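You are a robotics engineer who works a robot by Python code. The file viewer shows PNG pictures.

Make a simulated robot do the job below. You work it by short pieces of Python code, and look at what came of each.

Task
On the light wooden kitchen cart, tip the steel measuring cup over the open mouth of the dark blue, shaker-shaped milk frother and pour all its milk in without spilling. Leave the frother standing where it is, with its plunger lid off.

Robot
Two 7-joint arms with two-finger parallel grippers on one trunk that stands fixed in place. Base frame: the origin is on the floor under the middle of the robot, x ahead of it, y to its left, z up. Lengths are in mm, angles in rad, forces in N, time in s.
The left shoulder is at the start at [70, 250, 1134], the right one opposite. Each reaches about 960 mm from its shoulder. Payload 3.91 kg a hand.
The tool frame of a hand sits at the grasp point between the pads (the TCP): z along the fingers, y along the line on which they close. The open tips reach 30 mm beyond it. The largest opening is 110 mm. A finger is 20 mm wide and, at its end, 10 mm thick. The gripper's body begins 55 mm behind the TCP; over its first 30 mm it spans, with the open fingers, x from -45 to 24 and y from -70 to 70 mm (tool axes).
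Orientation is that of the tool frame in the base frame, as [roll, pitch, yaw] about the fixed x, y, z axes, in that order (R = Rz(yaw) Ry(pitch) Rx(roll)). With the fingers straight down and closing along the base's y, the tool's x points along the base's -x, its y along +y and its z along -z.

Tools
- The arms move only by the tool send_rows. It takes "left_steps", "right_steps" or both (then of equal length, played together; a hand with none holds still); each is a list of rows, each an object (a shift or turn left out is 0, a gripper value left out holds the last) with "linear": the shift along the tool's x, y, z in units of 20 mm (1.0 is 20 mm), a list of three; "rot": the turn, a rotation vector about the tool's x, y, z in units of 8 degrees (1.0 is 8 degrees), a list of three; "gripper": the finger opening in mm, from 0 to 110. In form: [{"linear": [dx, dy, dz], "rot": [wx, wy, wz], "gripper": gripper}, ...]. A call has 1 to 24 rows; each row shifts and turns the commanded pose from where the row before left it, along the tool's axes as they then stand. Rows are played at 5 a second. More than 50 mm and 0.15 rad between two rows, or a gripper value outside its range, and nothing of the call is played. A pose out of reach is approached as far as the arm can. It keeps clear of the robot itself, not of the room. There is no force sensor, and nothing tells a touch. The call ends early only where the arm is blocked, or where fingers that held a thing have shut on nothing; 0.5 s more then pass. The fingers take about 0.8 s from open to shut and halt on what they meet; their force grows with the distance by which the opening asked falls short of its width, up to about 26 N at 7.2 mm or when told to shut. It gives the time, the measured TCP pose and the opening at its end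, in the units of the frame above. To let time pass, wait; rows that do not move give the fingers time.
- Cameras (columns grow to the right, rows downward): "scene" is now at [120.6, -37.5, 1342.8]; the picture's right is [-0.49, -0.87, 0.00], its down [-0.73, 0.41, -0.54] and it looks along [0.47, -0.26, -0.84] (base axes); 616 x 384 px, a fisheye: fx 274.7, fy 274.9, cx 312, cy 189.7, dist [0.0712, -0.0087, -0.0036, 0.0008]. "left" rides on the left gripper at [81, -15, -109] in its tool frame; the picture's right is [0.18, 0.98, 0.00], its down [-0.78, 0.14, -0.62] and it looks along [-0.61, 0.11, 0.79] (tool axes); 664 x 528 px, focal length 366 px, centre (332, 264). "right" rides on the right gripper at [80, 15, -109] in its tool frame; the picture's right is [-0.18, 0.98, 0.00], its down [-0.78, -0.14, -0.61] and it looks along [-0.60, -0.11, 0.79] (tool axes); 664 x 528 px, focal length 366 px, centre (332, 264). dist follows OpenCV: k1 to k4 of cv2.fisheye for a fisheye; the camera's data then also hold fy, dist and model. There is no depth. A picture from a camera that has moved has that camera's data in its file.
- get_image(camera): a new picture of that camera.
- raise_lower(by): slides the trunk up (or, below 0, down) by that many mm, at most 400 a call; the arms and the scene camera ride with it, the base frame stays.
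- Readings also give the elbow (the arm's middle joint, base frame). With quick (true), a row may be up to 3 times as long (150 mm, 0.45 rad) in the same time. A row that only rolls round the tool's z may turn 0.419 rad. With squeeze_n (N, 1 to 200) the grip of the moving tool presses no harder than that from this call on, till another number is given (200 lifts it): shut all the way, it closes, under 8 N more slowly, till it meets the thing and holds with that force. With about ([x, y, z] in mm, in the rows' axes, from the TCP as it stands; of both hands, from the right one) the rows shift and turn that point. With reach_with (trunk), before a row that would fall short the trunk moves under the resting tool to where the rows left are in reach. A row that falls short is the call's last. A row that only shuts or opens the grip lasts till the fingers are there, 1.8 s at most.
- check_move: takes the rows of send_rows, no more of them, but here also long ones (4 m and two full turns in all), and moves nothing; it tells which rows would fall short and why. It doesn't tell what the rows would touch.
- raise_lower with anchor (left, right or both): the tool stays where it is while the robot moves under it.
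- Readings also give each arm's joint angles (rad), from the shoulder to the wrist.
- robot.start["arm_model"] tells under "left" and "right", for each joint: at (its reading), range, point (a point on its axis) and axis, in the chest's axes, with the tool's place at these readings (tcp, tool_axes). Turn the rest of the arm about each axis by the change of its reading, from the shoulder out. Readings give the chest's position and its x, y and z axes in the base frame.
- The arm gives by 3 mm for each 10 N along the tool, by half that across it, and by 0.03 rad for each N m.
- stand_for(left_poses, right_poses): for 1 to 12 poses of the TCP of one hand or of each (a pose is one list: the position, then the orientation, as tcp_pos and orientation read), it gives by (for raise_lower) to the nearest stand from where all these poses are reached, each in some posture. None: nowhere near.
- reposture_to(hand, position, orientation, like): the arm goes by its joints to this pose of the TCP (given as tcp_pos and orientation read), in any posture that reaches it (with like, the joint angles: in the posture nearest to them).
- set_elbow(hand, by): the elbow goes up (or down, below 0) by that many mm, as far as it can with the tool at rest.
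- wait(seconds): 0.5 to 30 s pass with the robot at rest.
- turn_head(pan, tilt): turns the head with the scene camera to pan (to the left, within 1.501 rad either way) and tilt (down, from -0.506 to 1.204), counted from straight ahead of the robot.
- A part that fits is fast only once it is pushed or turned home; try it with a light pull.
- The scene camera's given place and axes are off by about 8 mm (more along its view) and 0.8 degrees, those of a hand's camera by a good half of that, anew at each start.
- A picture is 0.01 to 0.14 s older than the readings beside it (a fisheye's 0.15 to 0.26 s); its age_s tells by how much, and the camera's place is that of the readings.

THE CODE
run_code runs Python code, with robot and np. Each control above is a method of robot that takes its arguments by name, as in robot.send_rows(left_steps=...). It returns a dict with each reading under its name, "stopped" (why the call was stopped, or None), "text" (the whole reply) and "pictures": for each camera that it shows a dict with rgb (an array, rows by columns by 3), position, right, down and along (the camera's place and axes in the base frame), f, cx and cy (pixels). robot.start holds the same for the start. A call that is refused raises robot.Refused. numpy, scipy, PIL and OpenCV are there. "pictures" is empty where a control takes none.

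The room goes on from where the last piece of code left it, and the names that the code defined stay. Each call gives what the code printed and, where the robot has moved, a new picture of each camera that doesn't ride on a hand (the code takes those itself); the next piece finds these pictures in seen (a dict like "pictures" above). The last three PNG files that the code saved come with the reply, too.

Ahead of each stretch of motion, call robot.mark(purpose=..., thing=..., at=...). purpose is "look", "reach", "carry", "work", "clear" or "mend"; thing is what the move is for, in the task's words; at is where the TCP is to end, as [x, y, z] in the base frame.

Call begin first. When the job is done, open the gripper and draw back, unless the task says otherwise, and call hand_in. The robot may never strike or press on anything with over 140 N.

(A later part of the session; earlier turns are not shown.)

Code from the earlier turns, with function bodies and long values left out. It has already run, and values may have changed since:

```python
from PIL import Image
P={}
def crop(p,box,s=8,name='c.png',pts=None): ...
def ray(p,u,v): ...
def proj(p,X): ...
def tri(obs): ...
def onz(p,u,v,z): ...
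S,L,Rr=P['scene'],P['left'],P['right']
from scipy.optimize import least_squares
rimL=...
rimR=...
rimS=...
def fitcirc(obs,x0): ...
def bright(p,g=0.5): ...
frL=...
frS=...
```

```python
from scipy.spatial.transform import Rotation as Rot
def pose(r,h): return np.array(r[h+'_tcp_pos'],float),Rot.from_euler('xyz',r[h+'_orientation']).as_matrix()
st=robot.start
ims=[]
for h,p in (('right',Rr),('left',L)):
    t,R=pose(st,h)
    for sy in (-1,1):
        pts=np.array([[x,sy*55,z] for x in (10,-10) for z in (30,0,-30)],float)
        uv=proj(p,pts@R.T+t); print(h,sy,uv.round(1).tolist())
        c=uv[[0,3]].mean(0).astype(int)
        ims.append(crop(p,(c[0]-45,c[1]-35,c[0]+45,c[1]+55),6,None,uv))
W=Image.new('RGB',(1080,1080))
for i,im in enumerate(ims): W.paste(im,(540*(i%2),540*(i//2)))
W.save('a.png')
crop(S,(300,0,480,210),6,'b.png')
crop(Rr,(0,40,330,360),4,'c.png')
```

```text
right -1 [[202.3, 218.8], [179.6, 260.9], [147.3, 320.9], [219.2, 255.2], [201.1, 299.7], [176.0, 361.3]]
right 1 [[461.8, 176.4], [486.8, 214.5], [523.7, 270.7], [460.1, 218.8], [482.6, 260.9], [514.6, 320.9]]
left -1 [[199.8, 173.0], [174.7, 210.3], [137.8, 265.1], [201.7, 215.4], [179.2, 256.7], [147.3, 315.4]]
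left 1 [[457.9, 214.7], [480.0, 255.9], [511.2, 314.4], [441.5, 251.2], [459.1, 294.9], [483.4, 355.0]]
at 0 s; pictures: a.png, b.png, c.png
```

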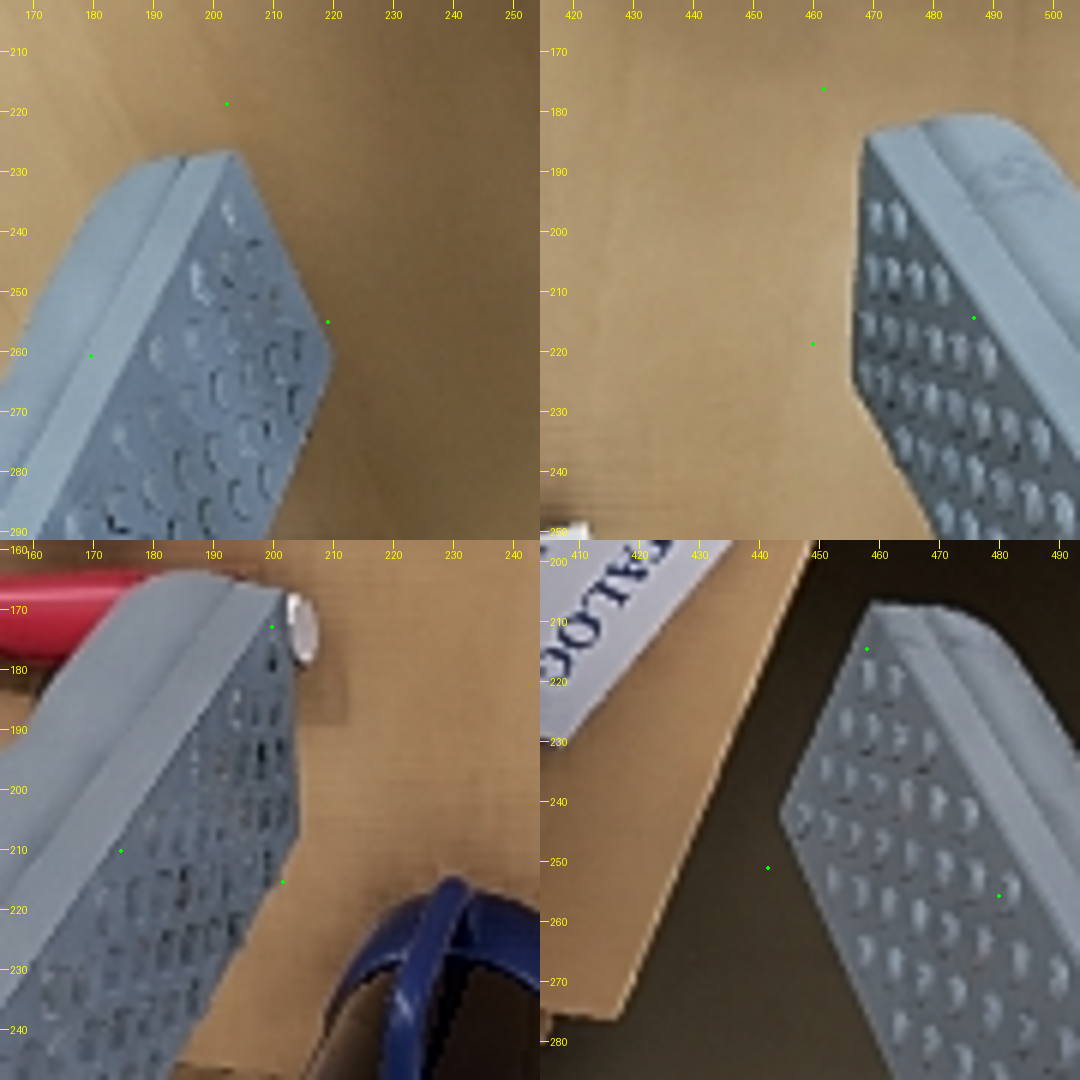

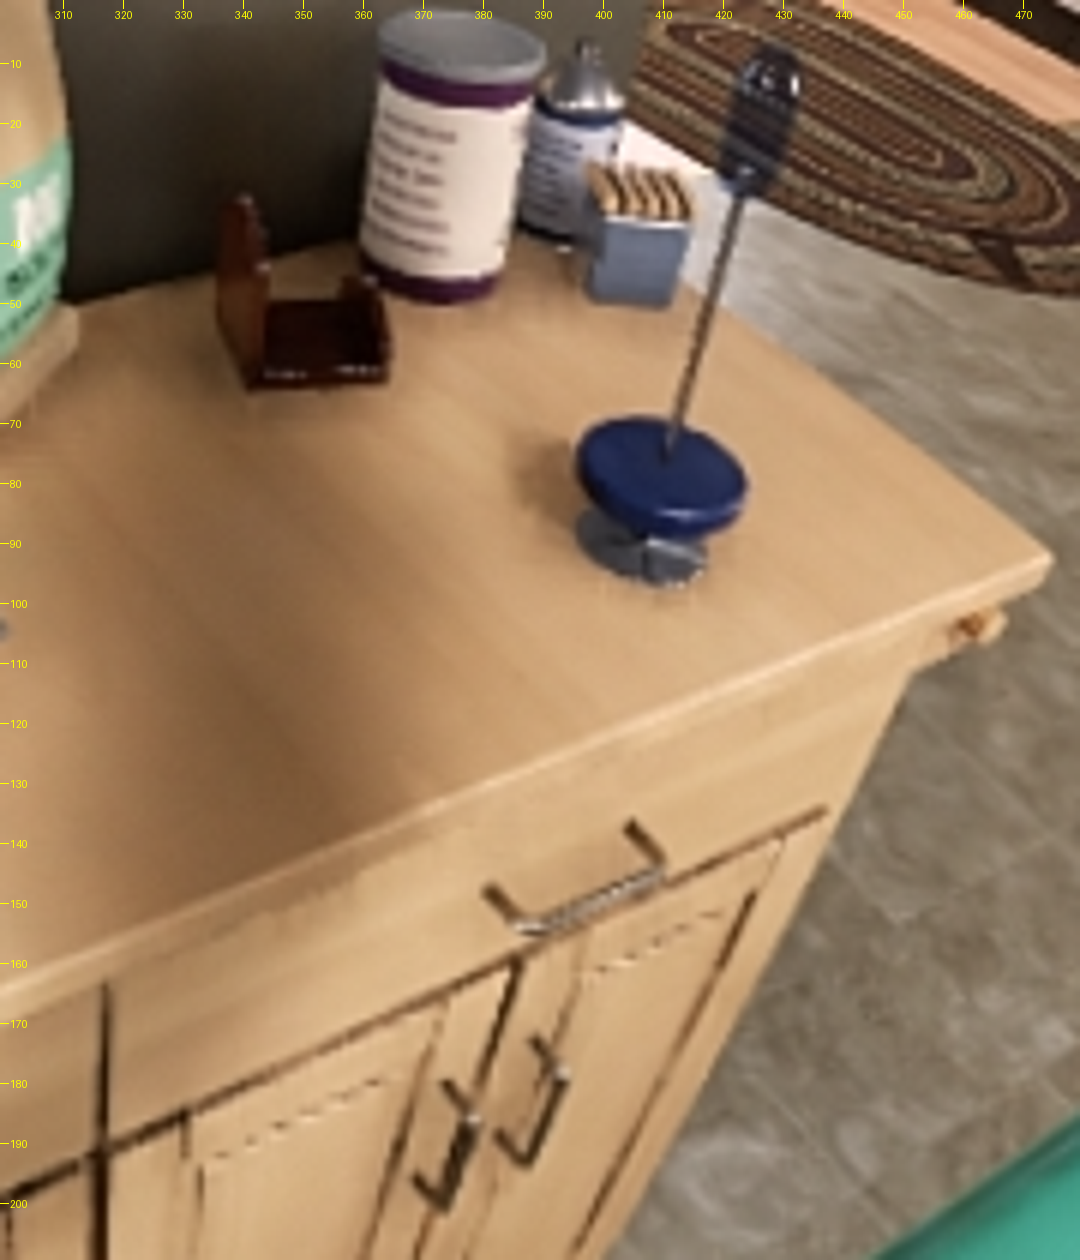

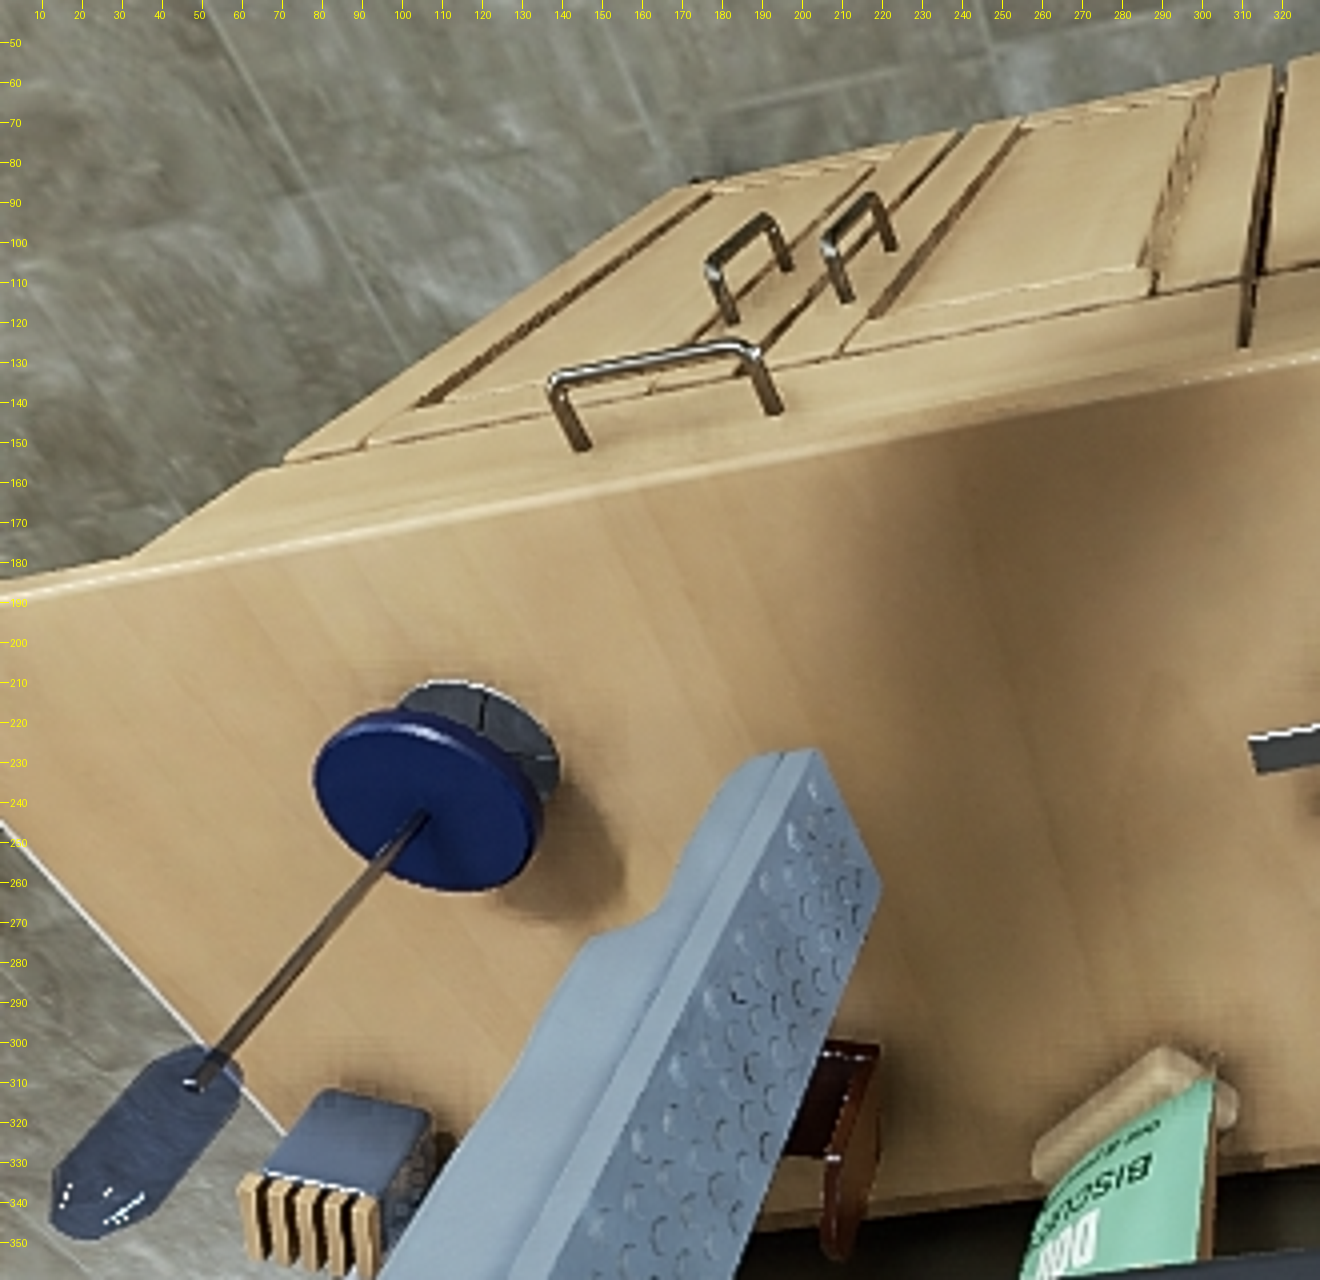

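```python
def corr(p,d):
    B=np.stack([p['right'],p['down'],p['along']],1)
    q=dict(p); q['position']=p['position']+B@d[:3]
    B2=B@Rot.from_rotvec(d[3:]).as_matrix()
    q['right'],q['down'],q['along']=B2.T
    return q
IM={'S':(S,'scene'),'L':(L,'left'),'R':(Rr,'right')}
PTS={'h1':{'S':(300.3,104.5),'L':(66.5,86.5),'R':(311.5,224)},
'h2':{'S':(298,100.5),'L':(69.5,99.5),'R':(313.5,233)},
'tube':{'S':(273.5,92),'L':(112.5,170),'R':(336.5,272)},
'fh':{'S':(187,73.5),'L':(221.5,251.5),'R':(464,324.5)},
'c1':{'S':(127.7,152.5),'L':(359,205.3),'R':(580.5,237.3)},
'c2':{'S':(113,210.7),'L':(416,122.3),'R':(647.7,140)},
'c3':{'S':(94.3,159),'L':(407,231),'R':(638,245.7)},
'c4':{'S':(76.8,215),'L':(469,156.2)},
't1':{'S':(81.5,143.7),'L':(416.5,276.5)},
't2':{'S':(82.5,264.5),'L':(502.7,65.5)},
'd1':{'S':(208.3,226.2),'R':(494.3,85.5)},
'd2':{'S':(241.8,210.5),'R':(436.8,96.5)},
'd3':{'S':(380.8,147.5),'R':(193.2,142.3)},
'd4':{'S':(404.3,137),'R':(145.2,151.3)},
'e1':{'S':(165.5,262.5),'R':(571.5,58.3)},
'e2':{'S':(316,192),'R':(312,108.7)},
'e3':{'S':(231.3,249.3),'R':(457,66)},
'e4':{'S':(374.3,180),'R':(211.5,114.5)},
'p1':{'S':(411,76),'R':(105.7,243)},
'bag':{'S':(289,68.5),'L':(71,200),'R':(302.5,308.5)},
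}
FING=[('R','right',st,[((1,-1),(203.5,226.5)),((-1,-1),(220,261)),((1,1),(468.5,184)),((-1,1),(466.3,225.5))]),
      ('L','left',st,[((1,-1),(202,167)),((-1,-1),(204.5,207.5)),((1,1),(458.8,206.8)),((-1,1),(443.3,242.3))])]
# circles: name -> obs
frBaseTop={'L':[(212,234.3),(216,230.3),(220,228.3),(230,227),(236,228.5),(242,231.8),(247,236),(251,242)],'R':[(432,305),(436,300.5),(441,297),(446,294.7),(451,293.7),(461,293.8),(466,295.3),(469.5,298.3)]}
frBaseBot={'L':[(220,219.8),(225,217.5),(235,217),(242,219.3),(248,223),(253,229),(255.3,235)],'R':[(426.7,296),(429,290.5),(434,286),(441,282.3),(449,280.5),(456,280.8),(462,283)],'S':[(185,106),(190,107.7),(196,107.3),(202,104.7),(207,100.7),(209,97)]}
cupBot={'R':[(351,192),(356,186.5),(363,183),(370,182),(378,183.5),(385,188)],'S':[(255,136),(259,139.7),(265,141.3),(272,140.5),(278,137),(281,132.5)],'L':[(165,81),(170,88.5),(173.5,97),(174.3,104)]}
CIRC={'cupRim':('cup',{'L':rimL,'R':rimR,'S':rimS},910,41),'cupBot':('cup',cupBot,855,37),
      'frRim':('fr',{'L':frL,'S':frS},988,39),'frBT':('fr',frBaseTop,890,41),'frBB':('fr',frBaseBot,856,41)}
AX0={'cup':[597,-164],'fr':[828,-32]}
def bundle(verbose=True):
    names=list(PTS); cn=list(CIRC); an=list(AX0)
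    x0=[0.]*18
    for n in names: x0+=list(tri([(IM[k][0],*uv) for k,uv in PTS[n].items()])[0])
    for a in an: x0+=AX0[a]
    for c in cn: x0+=list(CIRC[c][2:])
    x0+=[30,10,0]
    def unpack(x):
        D={'scene':x[0:6],'left':x[6:12],'right':x[12:18]}
        i=18;X={}
        for n in names: X[n]=x[i:i+3];i+=3
        A={}
        for a in an: A[a]=x[i:i+2];i+=2
        C={}
        for c in cn: C[c]=x[i:i+2];i+=2
        return D,X,A,C,x[i:]
    def res(x,dbg=False):
        D,X,A,C,F=unpack(x)
        cam={k:corr(p,D[c]) for k,(p,c) in IM.items()}
        r=[]
        r+=list(D['scene'][:3]/np.array([5,5,8]))+list(D['scene'][3:]/0.009)
        for c in('left','right'): r+=list(D[c][:3]/np.array([3,3,4]))+list(D[c][3:]/0.005)
        for n in names:
            for k,uv in PTS[n].items():
                e=(proj(cam[k],X[n])[0]-uv); r+=list(e/0.6)
                if dbg and np.abs(e).max()>1: print(n,k,e.round(1))
        for k,h,rd,l in FING:
            t,R=pose(rd,h)
            for (sx,sy),uv in l:
                e=proj(cam[k],R@np.array([sx*F[1],sy*(55+F[2]),F[0]])+t)[0]-uv; r+=list(e/0.8)
                if dbg and np.abs(e).max()>1: print('f',k,e.round(1))
        r+=[(F[0]-30)/1,(F[1]-10)/0.5,F[2]/0.5]
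        for c in cn:
            a=A[CIRC[c][0]]
            for k,pts in CIRC[c][1].items():
                for u,v in pts:
                    Y=onz(cam[k],u,v,C[c][0]); r.append((np.hypot(*(Y[:2]-a))-C[c][1])/(2.5 if k=='S' else 1.2))
        for g in (['c1','c2','c3','c4'],['d1','d2','d3','d4'],['t1','t2'],['h1','h2']):
            m=np.mean([X[n][2] for n in g]); r+=[(X[n][2]-m)/0.7 for n in g]
        r+=[(C['cupBot'][0]-X['t1'][2])/2,(C['frBB'][0]-X['t1'][2])/2]
        return np.array(r)
    s=least_squares(res,np.array(x0,float),x_scale='jac',loss='soft_l1')
    D,X,A,C,F=unpack(s.x)
    if verbose:
        res(s.x,True)
        print('rms',s.fun.std())
        for k in D: print(k,D[k][:3].round(1),np.degrees(D[k][3:]).round(2))
        print({n:X[n].round(1).tolist() for n in X});print({n:A[n].round(1) for n in A},{n:C[n].round(1) for n in C},F)
    return D,X,A,C
D,X,A,C=bundle()
Sc,Lc,Rc=corr(S,D['scene']),corr(L,D['left']),corr(Rr,D['right'])
```

```text
bag R [ 0.2 -1.1]
rms 0.48221721709437976
scene [-6.3 -0.3  6.8] [-0.38 -0.37 -0.31]
left [-1.1  3.8 -1.3] [0.08 0.03 0.44]
right [-1.4 -4.1  2.6] [-0.33 -0.04 -0.04]
{'h1': [592.6, -258.2, 903.5], 'h2': [609.7, -258.8, 903.4], 'tube': [734.7, -243.6, 855.3], 'fh': [797.2, -35.4, 964.1], 'c1': [731.6, 191.4, 855.2], 'c2': [568.5, 248.9, 854.9], 'c3': [770.3, 296.9, 855.3], 'c4': [607.0, 356.2, 855.2], 't1': [880.5, 352.3, 851.6], 't2': [468.7, 351.4, 851.6], 'd1': [482.5, 58.6, 750.7], 'd2': [482.8, -32.2, 750.7], 'd3': [482.8, -454.3, 750.8], 'd4': [482.8, -545.5, 750.8], 'e1': [486.7, 219.4, 663.7], 'e2': [487.1, -245.0, 665.6], 'e3': [483.4, 46.8, 572.4], 'e4': [483.3, -469.1, 575.0], 'p1': [568.0, -593.7, 903.5], 'bag': [803.9, -324.3, 866.0]}
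{'cup': array([ 598.9, -166. ]), 'fr': array([838.8, -35.9])} {'cupRim': array([905.3,  41.7]), 'cupBot': array([852.7,  35.1]), 'frRim': array([977. ,  39.7]), 'frBT': array([885.3,  39.4]), 'frBB': array([851.,  41.])} [29.88458611  9.61067473  0.12873609]
at 0 s; pictures: none, as the robot has not moved
```

```python
def line_y(obs):
    A=[];b=[]
    for p,u,v in obs:
        o,d=ray(p,u,v); n=np.array([d[2],-d[0]]);n/=np.linalg.norm(n);A.append(n);b.append(n@o[[0,2]])
    s=np.linalg.lstsq(np.array(A),np.array(b),rcond=None)[0];return s,np.array(A)@s-b
print('wall top front',line_y([(Sc,140,42),(Sc,200,22.5),(Sc,50,89),(Sc,2,118.5),(Lc,615,383.3),(Lc,660,387)]))
def circ_at(p,pts,z):
    X=np.array([onz(p,u,v,z) for u,v in pts])
    s=least_squares(lambda x:np.hypot(X[:,0]-x[0],X[:,1]-x[1])-x[2],[X[:,0].mean()+10,X[:,1].mean(),40]);return s.x.round(1),s.fun.std().round(1)
print('towel',circ_at(Lc,[(281,232),(286,223.5),(295,218.5),(305,217),(315,219.5),(323,225.5),(328,235)],852))
for z in (1100,1120,1140): print(onz(Sc,110,34.3,z))
print('bag base',[onz(Rc,u,v,858).round() for u,v in [(291,301),(258,326),(309,317)]],[onz(Sc,u,v,858).round() for u,v in [(312,56),(283,67)]])
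for z in (880,885,890): print('milk',z,circ_at(Lc,[(116,90),(118,100),(124,110),(133,119),(143,124),(152,125),(160,122.5),(118,80)],z),circ_at(Rc,[(348.5,218),(353,225),(361,230),(370,231.5),(380,229.5),(389,223),(394,214)],z))
AM=robot.start['arm_model']['right']
def fk(q,chest=None,allp=False):
    T=np.eye(4);pts=[]
    for i in range(7):
        a=np.array(AM['axis'][i]);a=a/np.linalg.norm(a);p=np.array(AM['point'][i])
        pts.append(T[:3,:3]@p+T[:3,3])
        R=Rot.from_rotvec(a*(q[i]-AM['at'][i])).as_matrix()
        M=np.eye(4);M[:3,:3]=R;M[:3,3]=p-R@p;T=T@M
    t=T[:3,:3]@np.array(AM['tcp'])+T[:3,3];R=T[:3,:3]@np.array(AM['tool_axes']).T
    cp=np.array(st['chest position']) if chest is None else chest;CA=np.array(st['chest axes']).T
    if allp: return np.array(pts)@CA.T+cp
    return CA@t+cp,CA@R
print(fk(st['right_joint angles']))
lo,hi=np.array(AM['range']).T
def ik(t,R,q0,chest=None):
    q0=np.clip(q0,lo+1e-3,hi-1e-3)
    def res(q):
        a,B=fk(q,chest);return np.r_[(a-t),300*Rot.from_matrix(B@R.T).as_rotvec(),0.5*(q-q0)]
    s=least_squares(res,q0,bounds=(lo,hi));return s.x,np.linalg.norm(s.fun[:6])
def Rgrasp(yaw,pitch,up=True):
    y,p=np.radians([yaw,pitch])
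    z=np.array([np.cos(y)*np.cos(p),np.sin(y)*np.cos(p),-np.sin(p)])
    x=np.array([np.cos(y)*np.sin(p),np.sin(y)*np.sin(p),np.cos(p)])*(1 if up else -1)
    return np.stack([x,np.cross(z,x),z],1)
for up in (True,False):
  for q7 in (-2,0,2):
    q,e=ik(np.array([599,-166,880.]),Rgrasp(0,30,up),np.array([0.5,0.7,-0.8,1.9,0,0.3,q7]));print(up,q.round(2),round(e,1),fk(q,allp=True)[3].round())
```

```text
wall top front (array([ 935.989999  , 1035.71174341]), array([ 2.95457213, -3.8928034 , -2.10520307,  2.90579372,  1.13963654,
       -0.99561072]))
towel (array([821.7, 100.8,  47.3]), np.float64(0.2))
[ 917.25820919  119.71241777 1100.        ]
[ 850.6349689   106.76028737 1120.        ]
[ 784.01172861   93.80815696 1140.        ]
bag base [array([ 790., -346.,  858.]), array([ 849., -433.,  858.]), array([ 841., -320.,  858.])] [array([ 848., -429.,  858.]), array([ 834., -318.,  858.])]
milk 880 (array([ 598.6, -166.1,   37.6]), np.float64(0.3)) (array([ 601.4, -164.6,   37.2]), np.float64(0.1))
milk 885 (array([ 597. , -163.9,   37.2]), np.float64(0.3)) (array([ 598.5, -164.7,   36.8]), np.float64(0.1))
milk 890 (array([ 595.4, -161.8,   36.9]), np.float64(0.3)) (array([ 595.5, -164.8,   36.5]), np.float64(0.1))
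(array([ 376.97420363, -185.33041346, 1288.20594853]), array([[-1.00002332e+00,  1.05227564e-03,  2.06999751e-03],
       [ 1.05780125e-03,  9.99999250e-01,  9.04967833e-04],
       [-2.06895179e-03,  9.05248696e-04, -1.00002359e+00]]))
True [ 0.57  0.63 -0.87  2.14 -0.01 -1.37 -2.12] 0.0 [ 260. -473.  861.]
True [ 1.08  0.79 -1.48  2.14  0.1  -1.35 -1.65] 0.0 [ 331. -521.  998.]
True [ 0.12 -0.32 -0.05  2.14 -0.25 -1.2   3.  ] 0.0 [ 136. -124.  760.]
False [ 0.12 -0.4   0.    2.14 -0.25 -1.18 -0.23] 0.0 [134. -94. 771.]
False [ 0.26  0.26 -0.44  2.14 -0.14 -1.33  0.52] 0.0 [ 188. -344.  763.]
False [ 0.8   0.74 -1.15  2.14  0.04 -1.37  1.25] 0.0 [ 296. -506.  924.]
at 0 s; pictures: none, as the robot has not moved
```

```python
CUP=np.array([599,-166,852.]);HC=53.;RT=41.7;RB=35.1
FR=np.array([839,-36,977.])
def Rz(a): return Rot.from_euler('z',a,degrees=True).as_matrix()
def pourpose(psi,pitch,beta,tilt,lip,h=27):
    # cup frame: x approach, z up, origin bottom centre
    Rg=Rgrasp(0,pitch);tg=np.array([0,0,h])
    ld=Rz(beta)@np.array([1,0,0.]);lp=ld*RT+[0,0,HC]
    Rc_=Rz(psi)@Rot.from_rotvec(np.cross([0,0,1],ld)*np.radians(tilt)).as_matrix()
    return lip+Rc_@(tg-lp),Rc_@Rg
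for psi,beta in [(20,90),(30,90),(40,90),(45,70),(50,60),(60,50)]:
  for dz in (0,):
    print('psi,beta',psi,beta)
    q=np.array([1.08,0.79,-1.48,2.14,0.1,-1.35,-1.65])
    for tilt in range(0,121,10):
        ld=Rz(psi+beta)@np.array([1,0,0.])
        t,R=pourpose(psi,28,beta,tilt,FR-12*ld+[0,0,np.interp(tilt,[0,30,90],[70,50,30])])
        q,e=ik(t,R,q)
        if tilt%30==0 or tilt==100: print(tilt,q.round(2),round(e,1),'elb',fk(q,allp=True)[3].round(),'cam',(t+R@[80,15,-109]).round(),'wr',(t+R@[0,0,-190]).round())
```

```text
psi,beta 20 90
0 [ 1.42  0.44 -1.37  1.29  0.75 -0.74 -2.39] 0.0 elb [ 436. -403. 1082.] cam [ 807. -121. 1143.] wr [ 700. -144. 1110.]
30 [ 1.5   0.4  -1.53  1.32  0.47 -0.89 -2.5 ] 0.0 elb [ 444. -389. 1107.] cam [ 788.  -68. 1138.] wr [ 687. -109. 1103.]
60 [ 1.57  0.34 -1.71  1.33  0.23 -1.05 -2.65] 0.0 elb [ 453. -366. 1132.] cam [ 769.  -16. 1114.] wr [ 674.  -73. 1085.]
90 [ 1.63  0.27 -1.9   1.32  0.02 -1.18 -2.83] 0.0 elb [ 460. -338. 1151.] cam [ 755.   23. 1064.] wr [ 664.  -45. 1049.]
100 [ 1.65  0.24 -1.96  1.31 -0.05 -1.21 -2.9 ] 0.0 elb [ 462. -328. 1157.] cam [ 752.   31. 1046.] wr [ 662.  -39. 1037.]
120 [ 1.71  0.17 -2.15  1.29 -0.14 -1.27 -3.  ] 0.0 elb [ 465. -302. 1177.] cam [ 750.   37. 1008.] wr [ 660.  -34. 1012.]
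psi,beta 30 90
0 [ 1.37  0.43 -1.27  1.21  1.01 -0.66 -2.79] 0.0 elb [ 435. -398. 1065.] cam [ 823. -125. 1143.] wr [ 721. -166. 1110.]
30 [ 1.41  0.42 -1.38  1.27  0.58 -0.74 -2.8 ] 0.0 elb [ 439. -394. 1079.] cam [ 795.  -77. 1138.] wr [ 702. -134. 1103.]
60 [ 1.45  0.39 -1.51  1.32  0.2  -0.86 -2.86] 0.0 elb [ 445. -385. 1091.] cam [ 767.  -28. 1114.] wr [ 683. -101. 1085.]
90 [ 1.49  0.36 -1.67  1.34 -0.14 -0.96 -2.97] 0.0 elb [ 450. -371. 1101.] cam [ 746.    7. 1064.] wr [ 668.  -76. 1049.]
100 [ 1.52  0.34 -1.75  1.34 -0.24 -1.   -3.  ] 0.0 elb [ 453. -365. 1110.] cam [ 742.   15. 1046.] wr [ 665.  -70. 1037.]
120 [ 1.64  0.28 -2.02  1.32 -0.35 -1.09 -3.  ] 0.0 elb [ 459. -342. 1151.] cam [ 739.   21. 1008.] wr [ 662.  -65. 1012.]
psi,beta 40 90
0 [ 1.64  0.43 -1.78  1.15  1.57 -0.35 -3.  ] 14.5 elb [ 441. -400. 1157.] cam [ 838. -126. 1143.] wr [ 745. -185. 1110.]
30 [ 1.69  0.41 -1.88  1.2   0.87 -0.37 -2.73] 0.0 elb [ 443. -391. 1172.] cam [ 803.  -84. 1138.] wr [ 721. -156. 1103.]
60 [ 1.63  0.41 -1.81  1.29  0.26 -0.58 -2.68] 0.0 elb [ 444. -390. 1152.] cam [ 767.  -41. 1114.] wr [ 696. -127. 1085.]
90 [ 1.62  0.38 -1.88  1.33 -0.18 -0.76 -2.74] 0.0 elb [ 449. -379. 1145.] cam [ 740.  -10. 1064.] wr [ 678. -105. 1049.]
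100 [ 1.62  0.36 -1.92  1.34 -0.3  -0.82 -2.78] 0.0 elb [ 450. -375. 1146.] cam [ 735.   -3. 1046.] wr [ 674. -100. 1037.]
120 [ 1.63  0.33 -2.01  1.33 -0.52 -0.92 -2.87] 0.0 elb [ 454. -363. 1148.] cam [ 730.    2. 1008.] wr [ 670.  -95. 1012.]
psi,beta 45 70
0 [ 1.67  0.48 -1.82  1.24  1.57 -0.31 -3.  ] 31.6 elb [ 433. -417. 1164.] cam [ 831. -137. 1143.] wr [ 743. -203. 1110.]
30 [ 1.97  0.27 -2.38  1.2   1.57 -0.2  -3.  ] 3.0 elb [ 433. -345. 1273.] cam [ 806.  -84. 1148.] wr [ 724. -163. 1131.]
60 [ 2.02  0.19 -2.42  1.27  0.95 -0.49 -2.73] 0.0 elb [ 432. -311. 1293.] cam [ 780.  -27. 1131.] wr [ 699. -109. 1134.]
90 [ 2.06  0.03 -2.54  1.31  0.69 -0.77 -2.74] 0.0 elb [ 432. -252. 1306.] cam [ 758.   19. 1083.] wr [ 674.  -56. 1106.]
100 [ 2.05 -0.01 -2.57  1.31  0.64 -0.87 -2.79] 0.0 elb [ 432. -235. 1304.] cam [ 753.   29. 1065.] wr [ 668.  -41. 1094.]
120 [ 2.   -0.06 -2.57  1.31  0.48 -1.08 -2.97] 0.0 elb [ 439. -217. 1286.] cam [ 748.   42. 1025.] wr [ 657.  -19. 1061.]
psi,beta 50 60
0 [ 1.69  0.5  -1.87  1.29  1.57 -0.27 -3.  ] 51.3 elb [ 429. -423. 1172.] cam [ 831. -141. 1143.] wr [ 750. -215. 1110.]
30 [ 2.    0.28 -2.4   1.26  1.57 -0.22 -3.  ] 28.0 elb [ 429. -349. 1282.] cam [ 811.  -85. 1152.] wr [ 733. -169. 1145.]
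60 [ 2.1   0.09 -2.57  1.24  1.38 -0.42 -3.  ] 7.2 elb [ 423. -277. 1321.] cam [ 788.  -24. 1138.] wr [ 709. -105. 1157.]
90 [ 2.09 -0.02 -2.57  1.26  1.04 -0.77 -3.  ] 6.6 elb [ 426. -230. 1317.] cam [ 770.   28. 1091.] wr [ 685.  -38. 1133.]
100 [ 2.07 -0.05 -2.57  1.28  0.92 -0.89 -3.  ] 14.2 elb [ 427. -218. 1312.] cam [ 765.   40. 1073.] wr [ 678.  -18. 1120.]
120 [ 2.03 -0.09 -2.57  1.33  0.67 -1.14 -3.  ] 43.7 elb [ 434. -204. 1294.] cam [ 760.   55. 1032.] wr [ 666.   13. 1084.]
psi,beta 60 50
0 [ 1.75  0.5  -1.98  1.35  1.57 -0.16 -3.  ] 93.6 elb [ 426. -425. 1190.] cam [ 841. -145. 1143.] wr [ 773. -232. 1110.]
30 [ 2.05  0.26 -2.49  1.32  1.57 -0.12 -3.  ] 69.8 elb [ 423. -342. 1298.] cam [ 820.  -88. 1155.] wr [ 756. -183. 1156.]
60 [ 2.12  0.11 -2.57  1.31  1.34 -0.41 -3.  ] 51.1 elb [ 419. -285. 1327.] cam [ 797.  -24. 1144.] wr [ 729. -110. 1178.]
90 [ 2.11 -0.01 -2.57  1.33  1.06 -0.77 -3.  ] 51.8 elb [ 422. -236. 1325.] cam [ 777.   31. 1098.] wr [ 701.  -32. 1157.]
100 [ 2.1  -0.04 -2.57  1.34  0.97 -0.9  -3.  ] 58.9 elb [ 423. -222. 1320.] cam [ 772.   44. 1080.] wr [ 692.   -8. 1143.]
120 [ 2.06 -0.1  -2.57  1.38  0.78 -1.16 -3.  ] 85.4 elb [ 429. -201. 1304.] cam [ 766.   61. 1038.] wr [ 678.   30. 1105.]
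at 0 s; pictures: none, as the robot has not moved
```

```python
PITCH=28;GY=-12
Rg=Rgrasp(GY,PITCH); tg=CUP+[0,0,28]-8*Rg[:,2]
tpre=tg-85*Rg[:,2]+[0,0,8]
q0=np.array(st['right_joint angles'])
q1,e=ik(tpre,Rg,np.array([1.3,0.8,-1.6,2.2,0.1,-1.35,-1.5]));print(tg,tpre,q1.round(2),e)
for s in np.linspace(0,1,11):
    q=q0+(q1-q0)*s;t,R=fk(q);print(round(s,1),t.round(),R[:,2].round(2),R[:,0].round(2),(t-190*R[:,2]).round())
def rows_from(t0,R0,poses,grip=None):
    rows=[]
    for i,(t,R) in enumerate(poses):
        row={'linear':(R0.T@(t-t0)/20).tolist(),'rot':(np.degrees(Rot.from_matrix(R0.T@R).as_rotvec())/8).tolist()}
        if grip is not None and grip[i] is not None: row['gripper']=float(grip[i])
        rows.append(row);t0,R0=t,R
    return rows
t0,R0=pose(st,'right')
rv=Rot.from_matrix(Rg@R0.T).as_rotvec();print(rv,np.linalg.norm(rv),(Rot.from_rotvec(rv/2).as_matrix()@R0)[:,2])
```

```text
[ 592.09077544 -164.53139898  883.7557725 ] [ 518.68026453 -148.9275132   931.66085534] [ 1.24  0.67 -1.62  2.35  0.15 -1.85 -1.42] 0.0008006957900495112
0.0 [ 377. -185. 1288.] [ 0.  0. -1.] [-1.  0. -0.] [ 377. -186. 1478.]
0.1 [ 374. -110. 1254.] [-0.16  0.33 -0.93] [-0.99 -0.02  0.16] [ 404. -173. 1431.]
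0.2 [ 371.  -43. 1242.] [-0.28  0.62 -0.73] [-0.94 -0.03  0.34] [ 424. -162. 1381.]
0.3 [ 379.    9. 1246.] [-0.31  0.84 -0.44] [-0.85 -0.03  0.53] [ 438. -152. 1330.]
0.4 [ 407.   42. 1252.] [-0.19  0.97 -0.14] [-0.71 -0.04  0.71] [ 444. -143. 1279.]
0.5 [ 453.   54. 1245.] [0.05 1.   0.09] [-0.52 -0.05  0.85] [ 444. -135. 1228.]
0.6 [ 505.   45. 1214.] [0.36 0.92 0.18] [-0.3  -0.07  0.95] [ 437. -128. 1180.]
0.7 [ 550.   17. 1157.] [0.66 0.74 0.12] [-0.08 -0.09  0.99] [ 424. -123. 1134.]
0.8 [ 572.  -28. 1080.] [ 0.88  0.48 -0.06] [ 0.13 -0.1   0.99] [ 405. -119. 1092.]
0.9 [561. -86. 999.] [ 0.94  0.16 -0.29] [ 0.31 -0.11  0.94] [ 382. -116. 1054.]
1.0 [ 519. -149.  932.] [ 0.86 -0.18 -0.47] [ 0.46 -0.1   0.88] [ 355. -114. 1021.]
[-1.52249401  0.15971717  2.53680114] 2.9629137012149234 [ 0.34615685 -0.55460856 -0.75669332]
at 0 s; pictures: none, as the robot has not moved
```

```python
def cup_pose(psi,tilt,lip):
    # returns TCP pose for cup with lip (left side) at lip
    Rg_=Rgrasp(0,PITCH);tg_=np.array([0,0,28.])-8*Rg_[:,2]
    lp=np.array([0,RT,HC])
    Rc_=Rz(psi)@Rot.from_euler('x',-tilt,degrees=True).as_matrix()
    return lip+Rc_@(tg_-lp),Rc_@Rg_
for psi in (20,28):
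    poses=[fk(q0+(q1-q0)*s) for s in np.linspace(0,1,13)[1:]]
    poses+=[(tg,Rg),(tg+[0,0,100],Rg)]
    ld=Rz(psi)@np.array([0,1.,0])
    for tilt in (0,30,50,70,90,100,110):
        poses.append(cup_pose(psi,tilt,FR-12*ld+[0,0,np.interp(tilt,[0,30,90],[70,50,30])]))
    r=robot.check_move(right_steps=rows_from(t0,R0,poses));print(r['text'])
```

```text
every row is in reach
every row is in reach
at 0 s; pictures: scene
```

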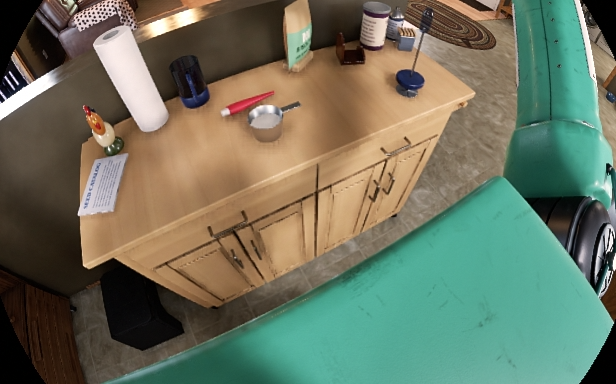

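```python
N=8
def resp(x):
    Q=np.vstack([q0,x.reshape(-1,7),q1]);F=[fk(q) for q in Q];r=[]
    for i in range(N):
        r+=list(0.8*(Q[i+1]-Q[i]))+list((F[i+1][0]-F[i][0])/170)+list(1.5*Rot.from_matrix(F[i+1][1]@F[i][1].T).as_rotvec())
    return np.array(r)
xi=np.array([q0+(q1-q0)*s for s in np.linspace(0,1,N+1)[1:-1]]).ravel()
s=least_squares(resp,xi,bounds=(np.tile(lo+0.02,N-1),np.tile(hi-0.02,N-1)),max_nfev=25)
Q=np.vstack([q0,s.x.reshape(-1,7),q1])
for q in Q:
    t,R=fk(q);print(q.round(2),t.round(),R[:,2].round(2),fk(q,allp=True)[3].round())
from scipy.interpolate import CubicSpline
cs=CubicSpline(np.linspace(0,1,N+1),Q)
off=t0-fk(q0)[0]
reach=[(fk(cs(u))[0]+off*(1-u),fk(cs(u))[1]) for u in np.linspace(0,1,25)[1:]]
reach[-1]=(tpre,Rg)
rows=rows_from(t0,R0,reach)
def stats(rows): return [round(np.linalg.norm(r['linear'])*20) for r in rows],[round(float(np.radians(np.linalg.norm(r['rot'])*8)),3) for r in rows]
print(stats(rows))
r=robot.check_move(right_steps=rows);print(r)
```

```text
[ 2.16  0.75 -1.25  1.95 -0.84  2.01 -1.7 ] [ 377. -185. 1288.] [ 0.  0. -1.] [ 319. -510. 1309.]
[ 2.12  0.93 -1.42  2.01 -0.81  1.61 -1.64] [ 409. -177. 1234.] [-0.06  0.36 -0.93] [ 286. -559. 1268.]
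[ 2.05  1.09 -1.58  2.09 -0.78  1.19 -1.6 ] [ 440. -169. 1182.] [-0.02  0.67 -0.74] [ 249. -596. 1226.]
[ 1.95  1.21 -1.74  2.17 -0.72  0.74 -1.59] [ 469. -162. 1131.] [ 0.12  0.87 -0.49] [ 219. -617. 1190.]
[ 1.82  1.26 -1.87  2.26 -0.61  0.26 -1.64] [ 494. -156. 1081.] [ 0.35  0.9  -0.24] [ 208. -625. 1163.]
[ 1.67  1.22 -1.93  2.36 -0.42 -0.28 -1.7 ] [ 511. -151. 1037.] [ 0.63  0.76 -0.13] [ 226. -618. 1142.]
[ 1.52  1.08 -1.88  2.43 -0.24 -0.84 -1.67] [ 520. -149.  999.] [ 0.85  0.5  -0.18] [ 274. -594. 1117.]
[ 1.38  0.88 -1.77  2.44 -0.05 -1.38 -1.57] [ 523. -149.  965.] [ 0.94  0.16 -0.31] [ 333. -547. 1078.]
[ 1.24  0.67 -1.62  2.35  0.15 -1.85 -1.42] [ 519. -149.  932.] [ 0.86 -0.18 -0.47] [ 377. -484. 1028.]
([21, 21, 21, 21, 20, 20, 20, 20, 19, 19, 19, 18, 17, 16, 15, 14, 13, 12, 12, 12, 11, 11, 11, 11], [0.149, 0.149, 0.149, 0.149, 0.149, 0.149, 0.149, 0.148, 0.148, 0.148, 0.148, 0.147, 0.147, 0.147, 0.147, 0.146, 0.146, 0.146, 0.146, 0.146, 0.147, 0.148, 0.15, 0.153])
{'stopped': None, 'text': 'every row is in reach', 'every row is in reach': '', 'pictures': {}}
at 0 s; pictures: scene
```

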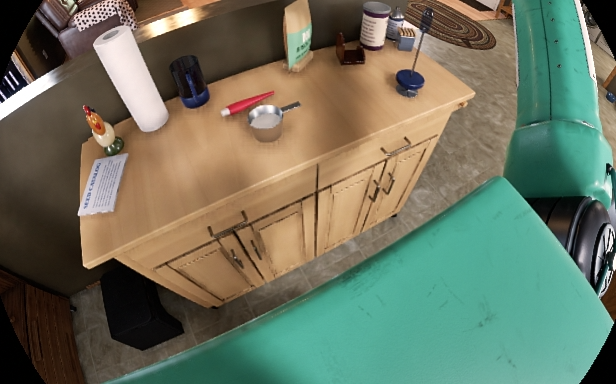

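```python
uu=np.linspace(0,1,241);Rs=[R0]+[fk(cs(u))[1] for u in uu[1:]]
Rs=[Rot.from_matrix(R) for R in Rs]
cum=np.r_[0,np.cumsum([(Rs[i+1]*Rs[i].inv()).magnitude() for i in range(240)])]
us=np.interp(np.linspace(0,cum[-1],25)[1:],cum,uu)
reach=[(fk(cs(u))[0]+off*(1-u),Rot.from_matrix(fk(cs(u))[1]).as_matrix()) for u in us];reach[-1]=(tpre,Rg)
rows=rows_from(t0,R0,reach);print(stats(rows))
psi=25;ld=Rz(psi)@np.array([0,1.,0])
poses=reach[1::2]+[(tg,Rg),(tg+[0,0,100],Rg)]+[cup_pose(psi,tilt,FR-12*ld+[0,0,np.interp(tilt,[0,30,90],[70,50,30])]) for tilt in (0,30,50,70,90,100,110)]
c=robot.check_move(right_steps=rows_from(t0,R0,poses))['text'];print(c)
if c=='every row is in reach' and max(stats(rows)[1])<0.15:
    robot.mark(purpose='reach',thing='steel measuring cup',at=tg.tolist())
    r=robot.send_rows(right_steps=rows);print(r['text'])
    def snap(c,name=None,s=2):
        g=robot.get_image(camera=c);p=g['pictures'][c]
        if name:
            im=Image.fromarray(p['rgb']);im.resize((im.width*s,im.height*s),Image.LANCZOS).save(name)
        return p
    R2=snap('right','a.png');L2=snap('left','b.png');r2=r
```

```text
([21, 21, 21, 20, 20, 20, 20, 20, 19, 19, 19, 18, 17, 16, 15, 14, 13, 12, 12, 12, 11, 11, 11, 11], [0.148, 0.148, 0.148, 0.148, 0.148, 0.148, 0.148, 0.148, 0.148, 0.148, 0.148, 0.148, 0.148, 0.148, 0.148, 0.148, 0.148, 0.148, 0.148, 0.148, 0.148, 0.148, 0.148, 0.148])
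every row is in reach
time: 5.6
left_tcp_pos: [492.2, 97.9, 1345.2]
left_orientation: [-3.141, -0.002, -3.14]
left_gripper_width: 110.1
left_joint angles: [2.251, 0.438, -1.44, 1.47, -0.949, 2.005, -1.925]
left_elbow: [357.0, 399.8, 1372.7]
right_tcp_pos: [516.6, -147.4, 931.2]
right_orientation: [-3.136, -1.084, -0.213]
right_gripper_width: 109.9
right_joint angles: [1.552, 0.613, -1.946, 2.358, 0.298, -1.806, -1.133]
right_elbow: [408.9, -463.8, 1120.9]
right joints allow a turn about the tool's z of: [5.76, -2.443]
trunk travel left (down, up): [-569.0, 371.0]
chest position: [3.7, 0.8, 1135.2]
chest axes: [[1.0, -0.0001, -0.0039], [0.0001, 1.0, -0.0001], [0.0039, 0.0001, 1.0]]
head pan, tilt: [-0.51, 0.997]
at 6 s; pictures: scene, a.png, b.png
```

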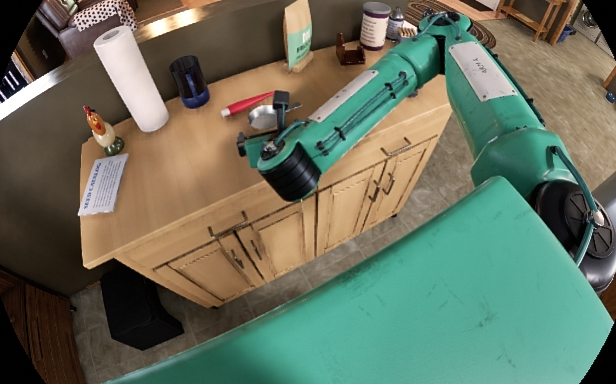

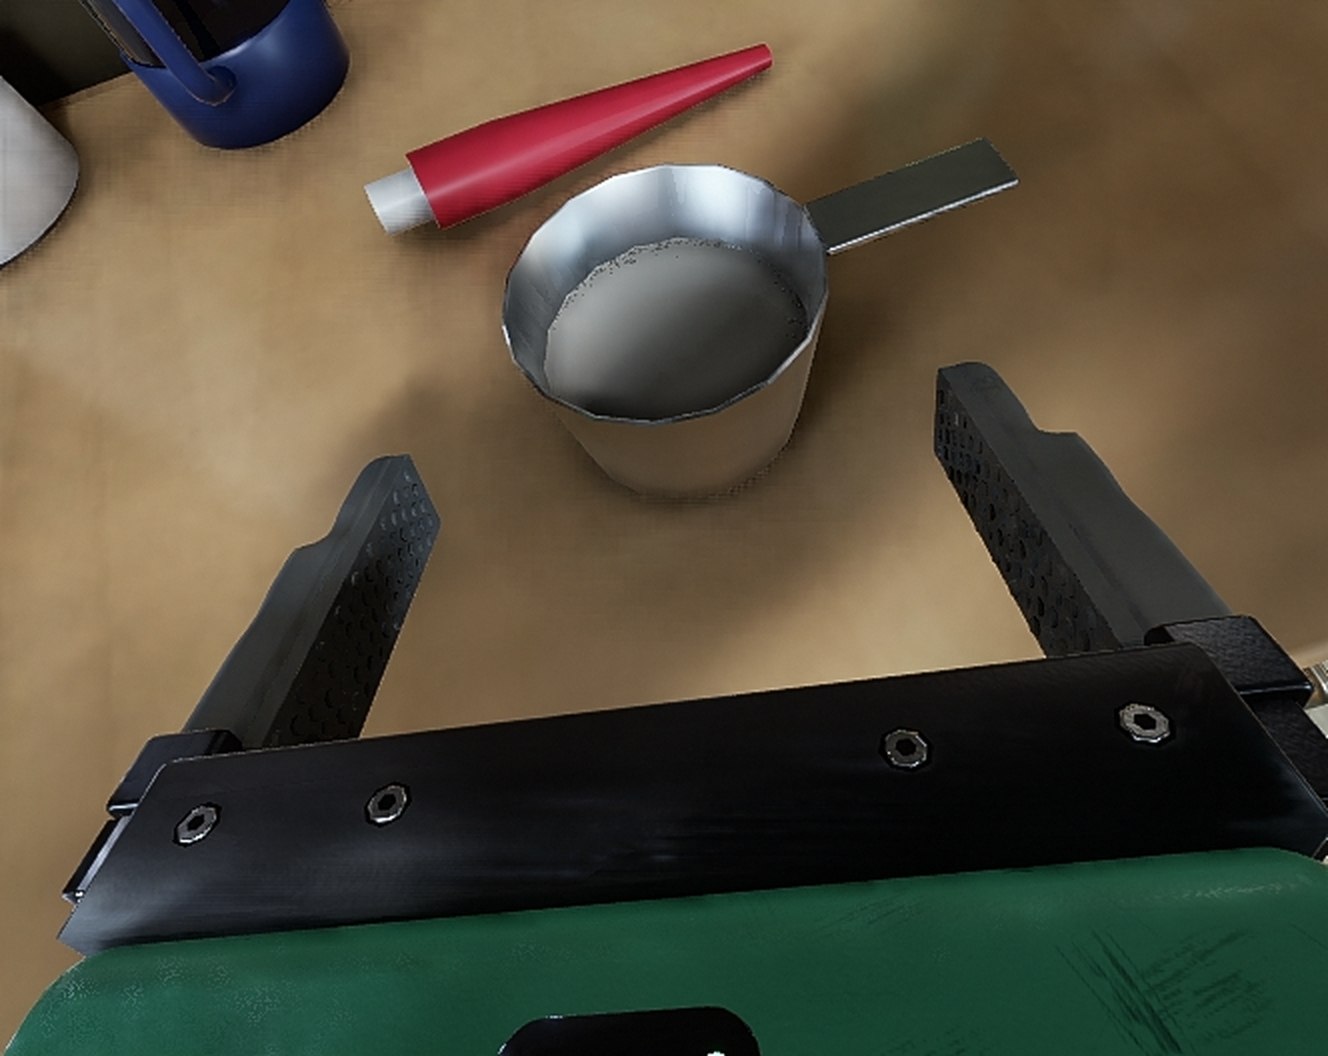

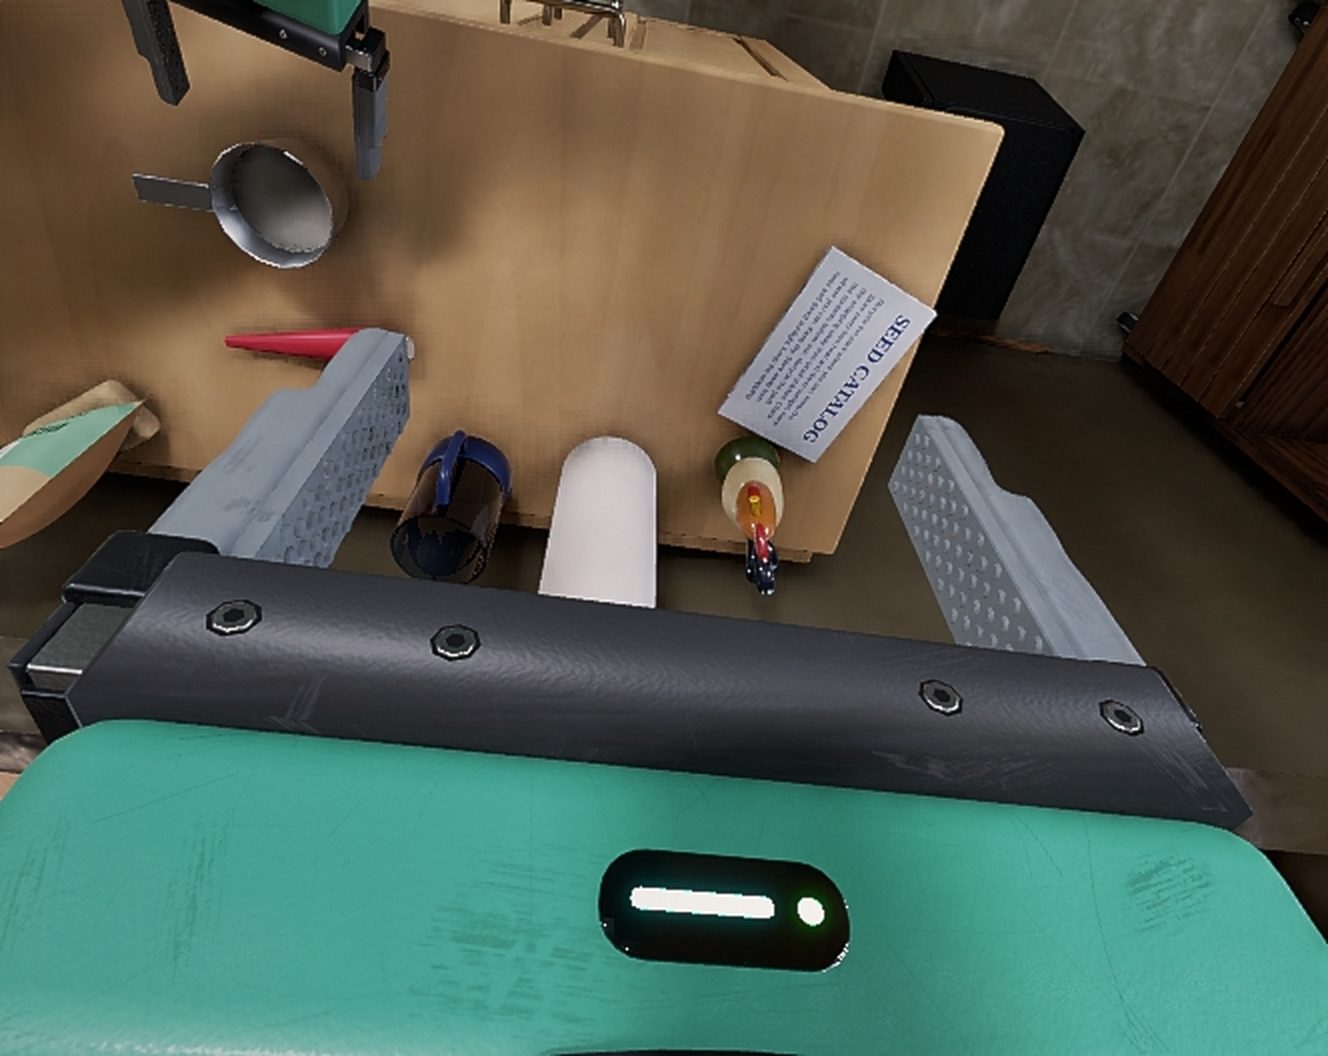

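```python
def circle(c,z,r,n=48):
    a=np.linspace(0,2*np.pi,n,endpoint=False);return np.stack([c[0]+r*np.cos(a),c[1]+r*np.sin(a),np.full(n,z)],1)
R2c=corr(R2,D['right'])
pts=np.vstack([circle(A['cup'],*C['cupRim']),circle(A['cup'],*C['cupBot']),circle(A['fr'],*C['frBB']),circle(A['fr'],*C['frBT']),X['h1'],X['h2'],X['tube']])
crop(bright(R2,0.7),(235,10,525,260),4,'a.png',proj(R2c,pts))
crop(bright(R2,0.7),(30,0,200,90),7,'b.png',proj(R2c,pts))
t2,Rm2=pose(r2,'right')
fp=np.array([[x,sy*55,z] for sy in(-1,1) for x in (10,-10) for z in (30,0)],float)@Rm2.T+t2
crop(bright(L2,0.7),(50,0,210,140),7,'c.png',proj(Lc,fp))
```

```text
at 6 s; pictures: a.png, b.png, c.png
```

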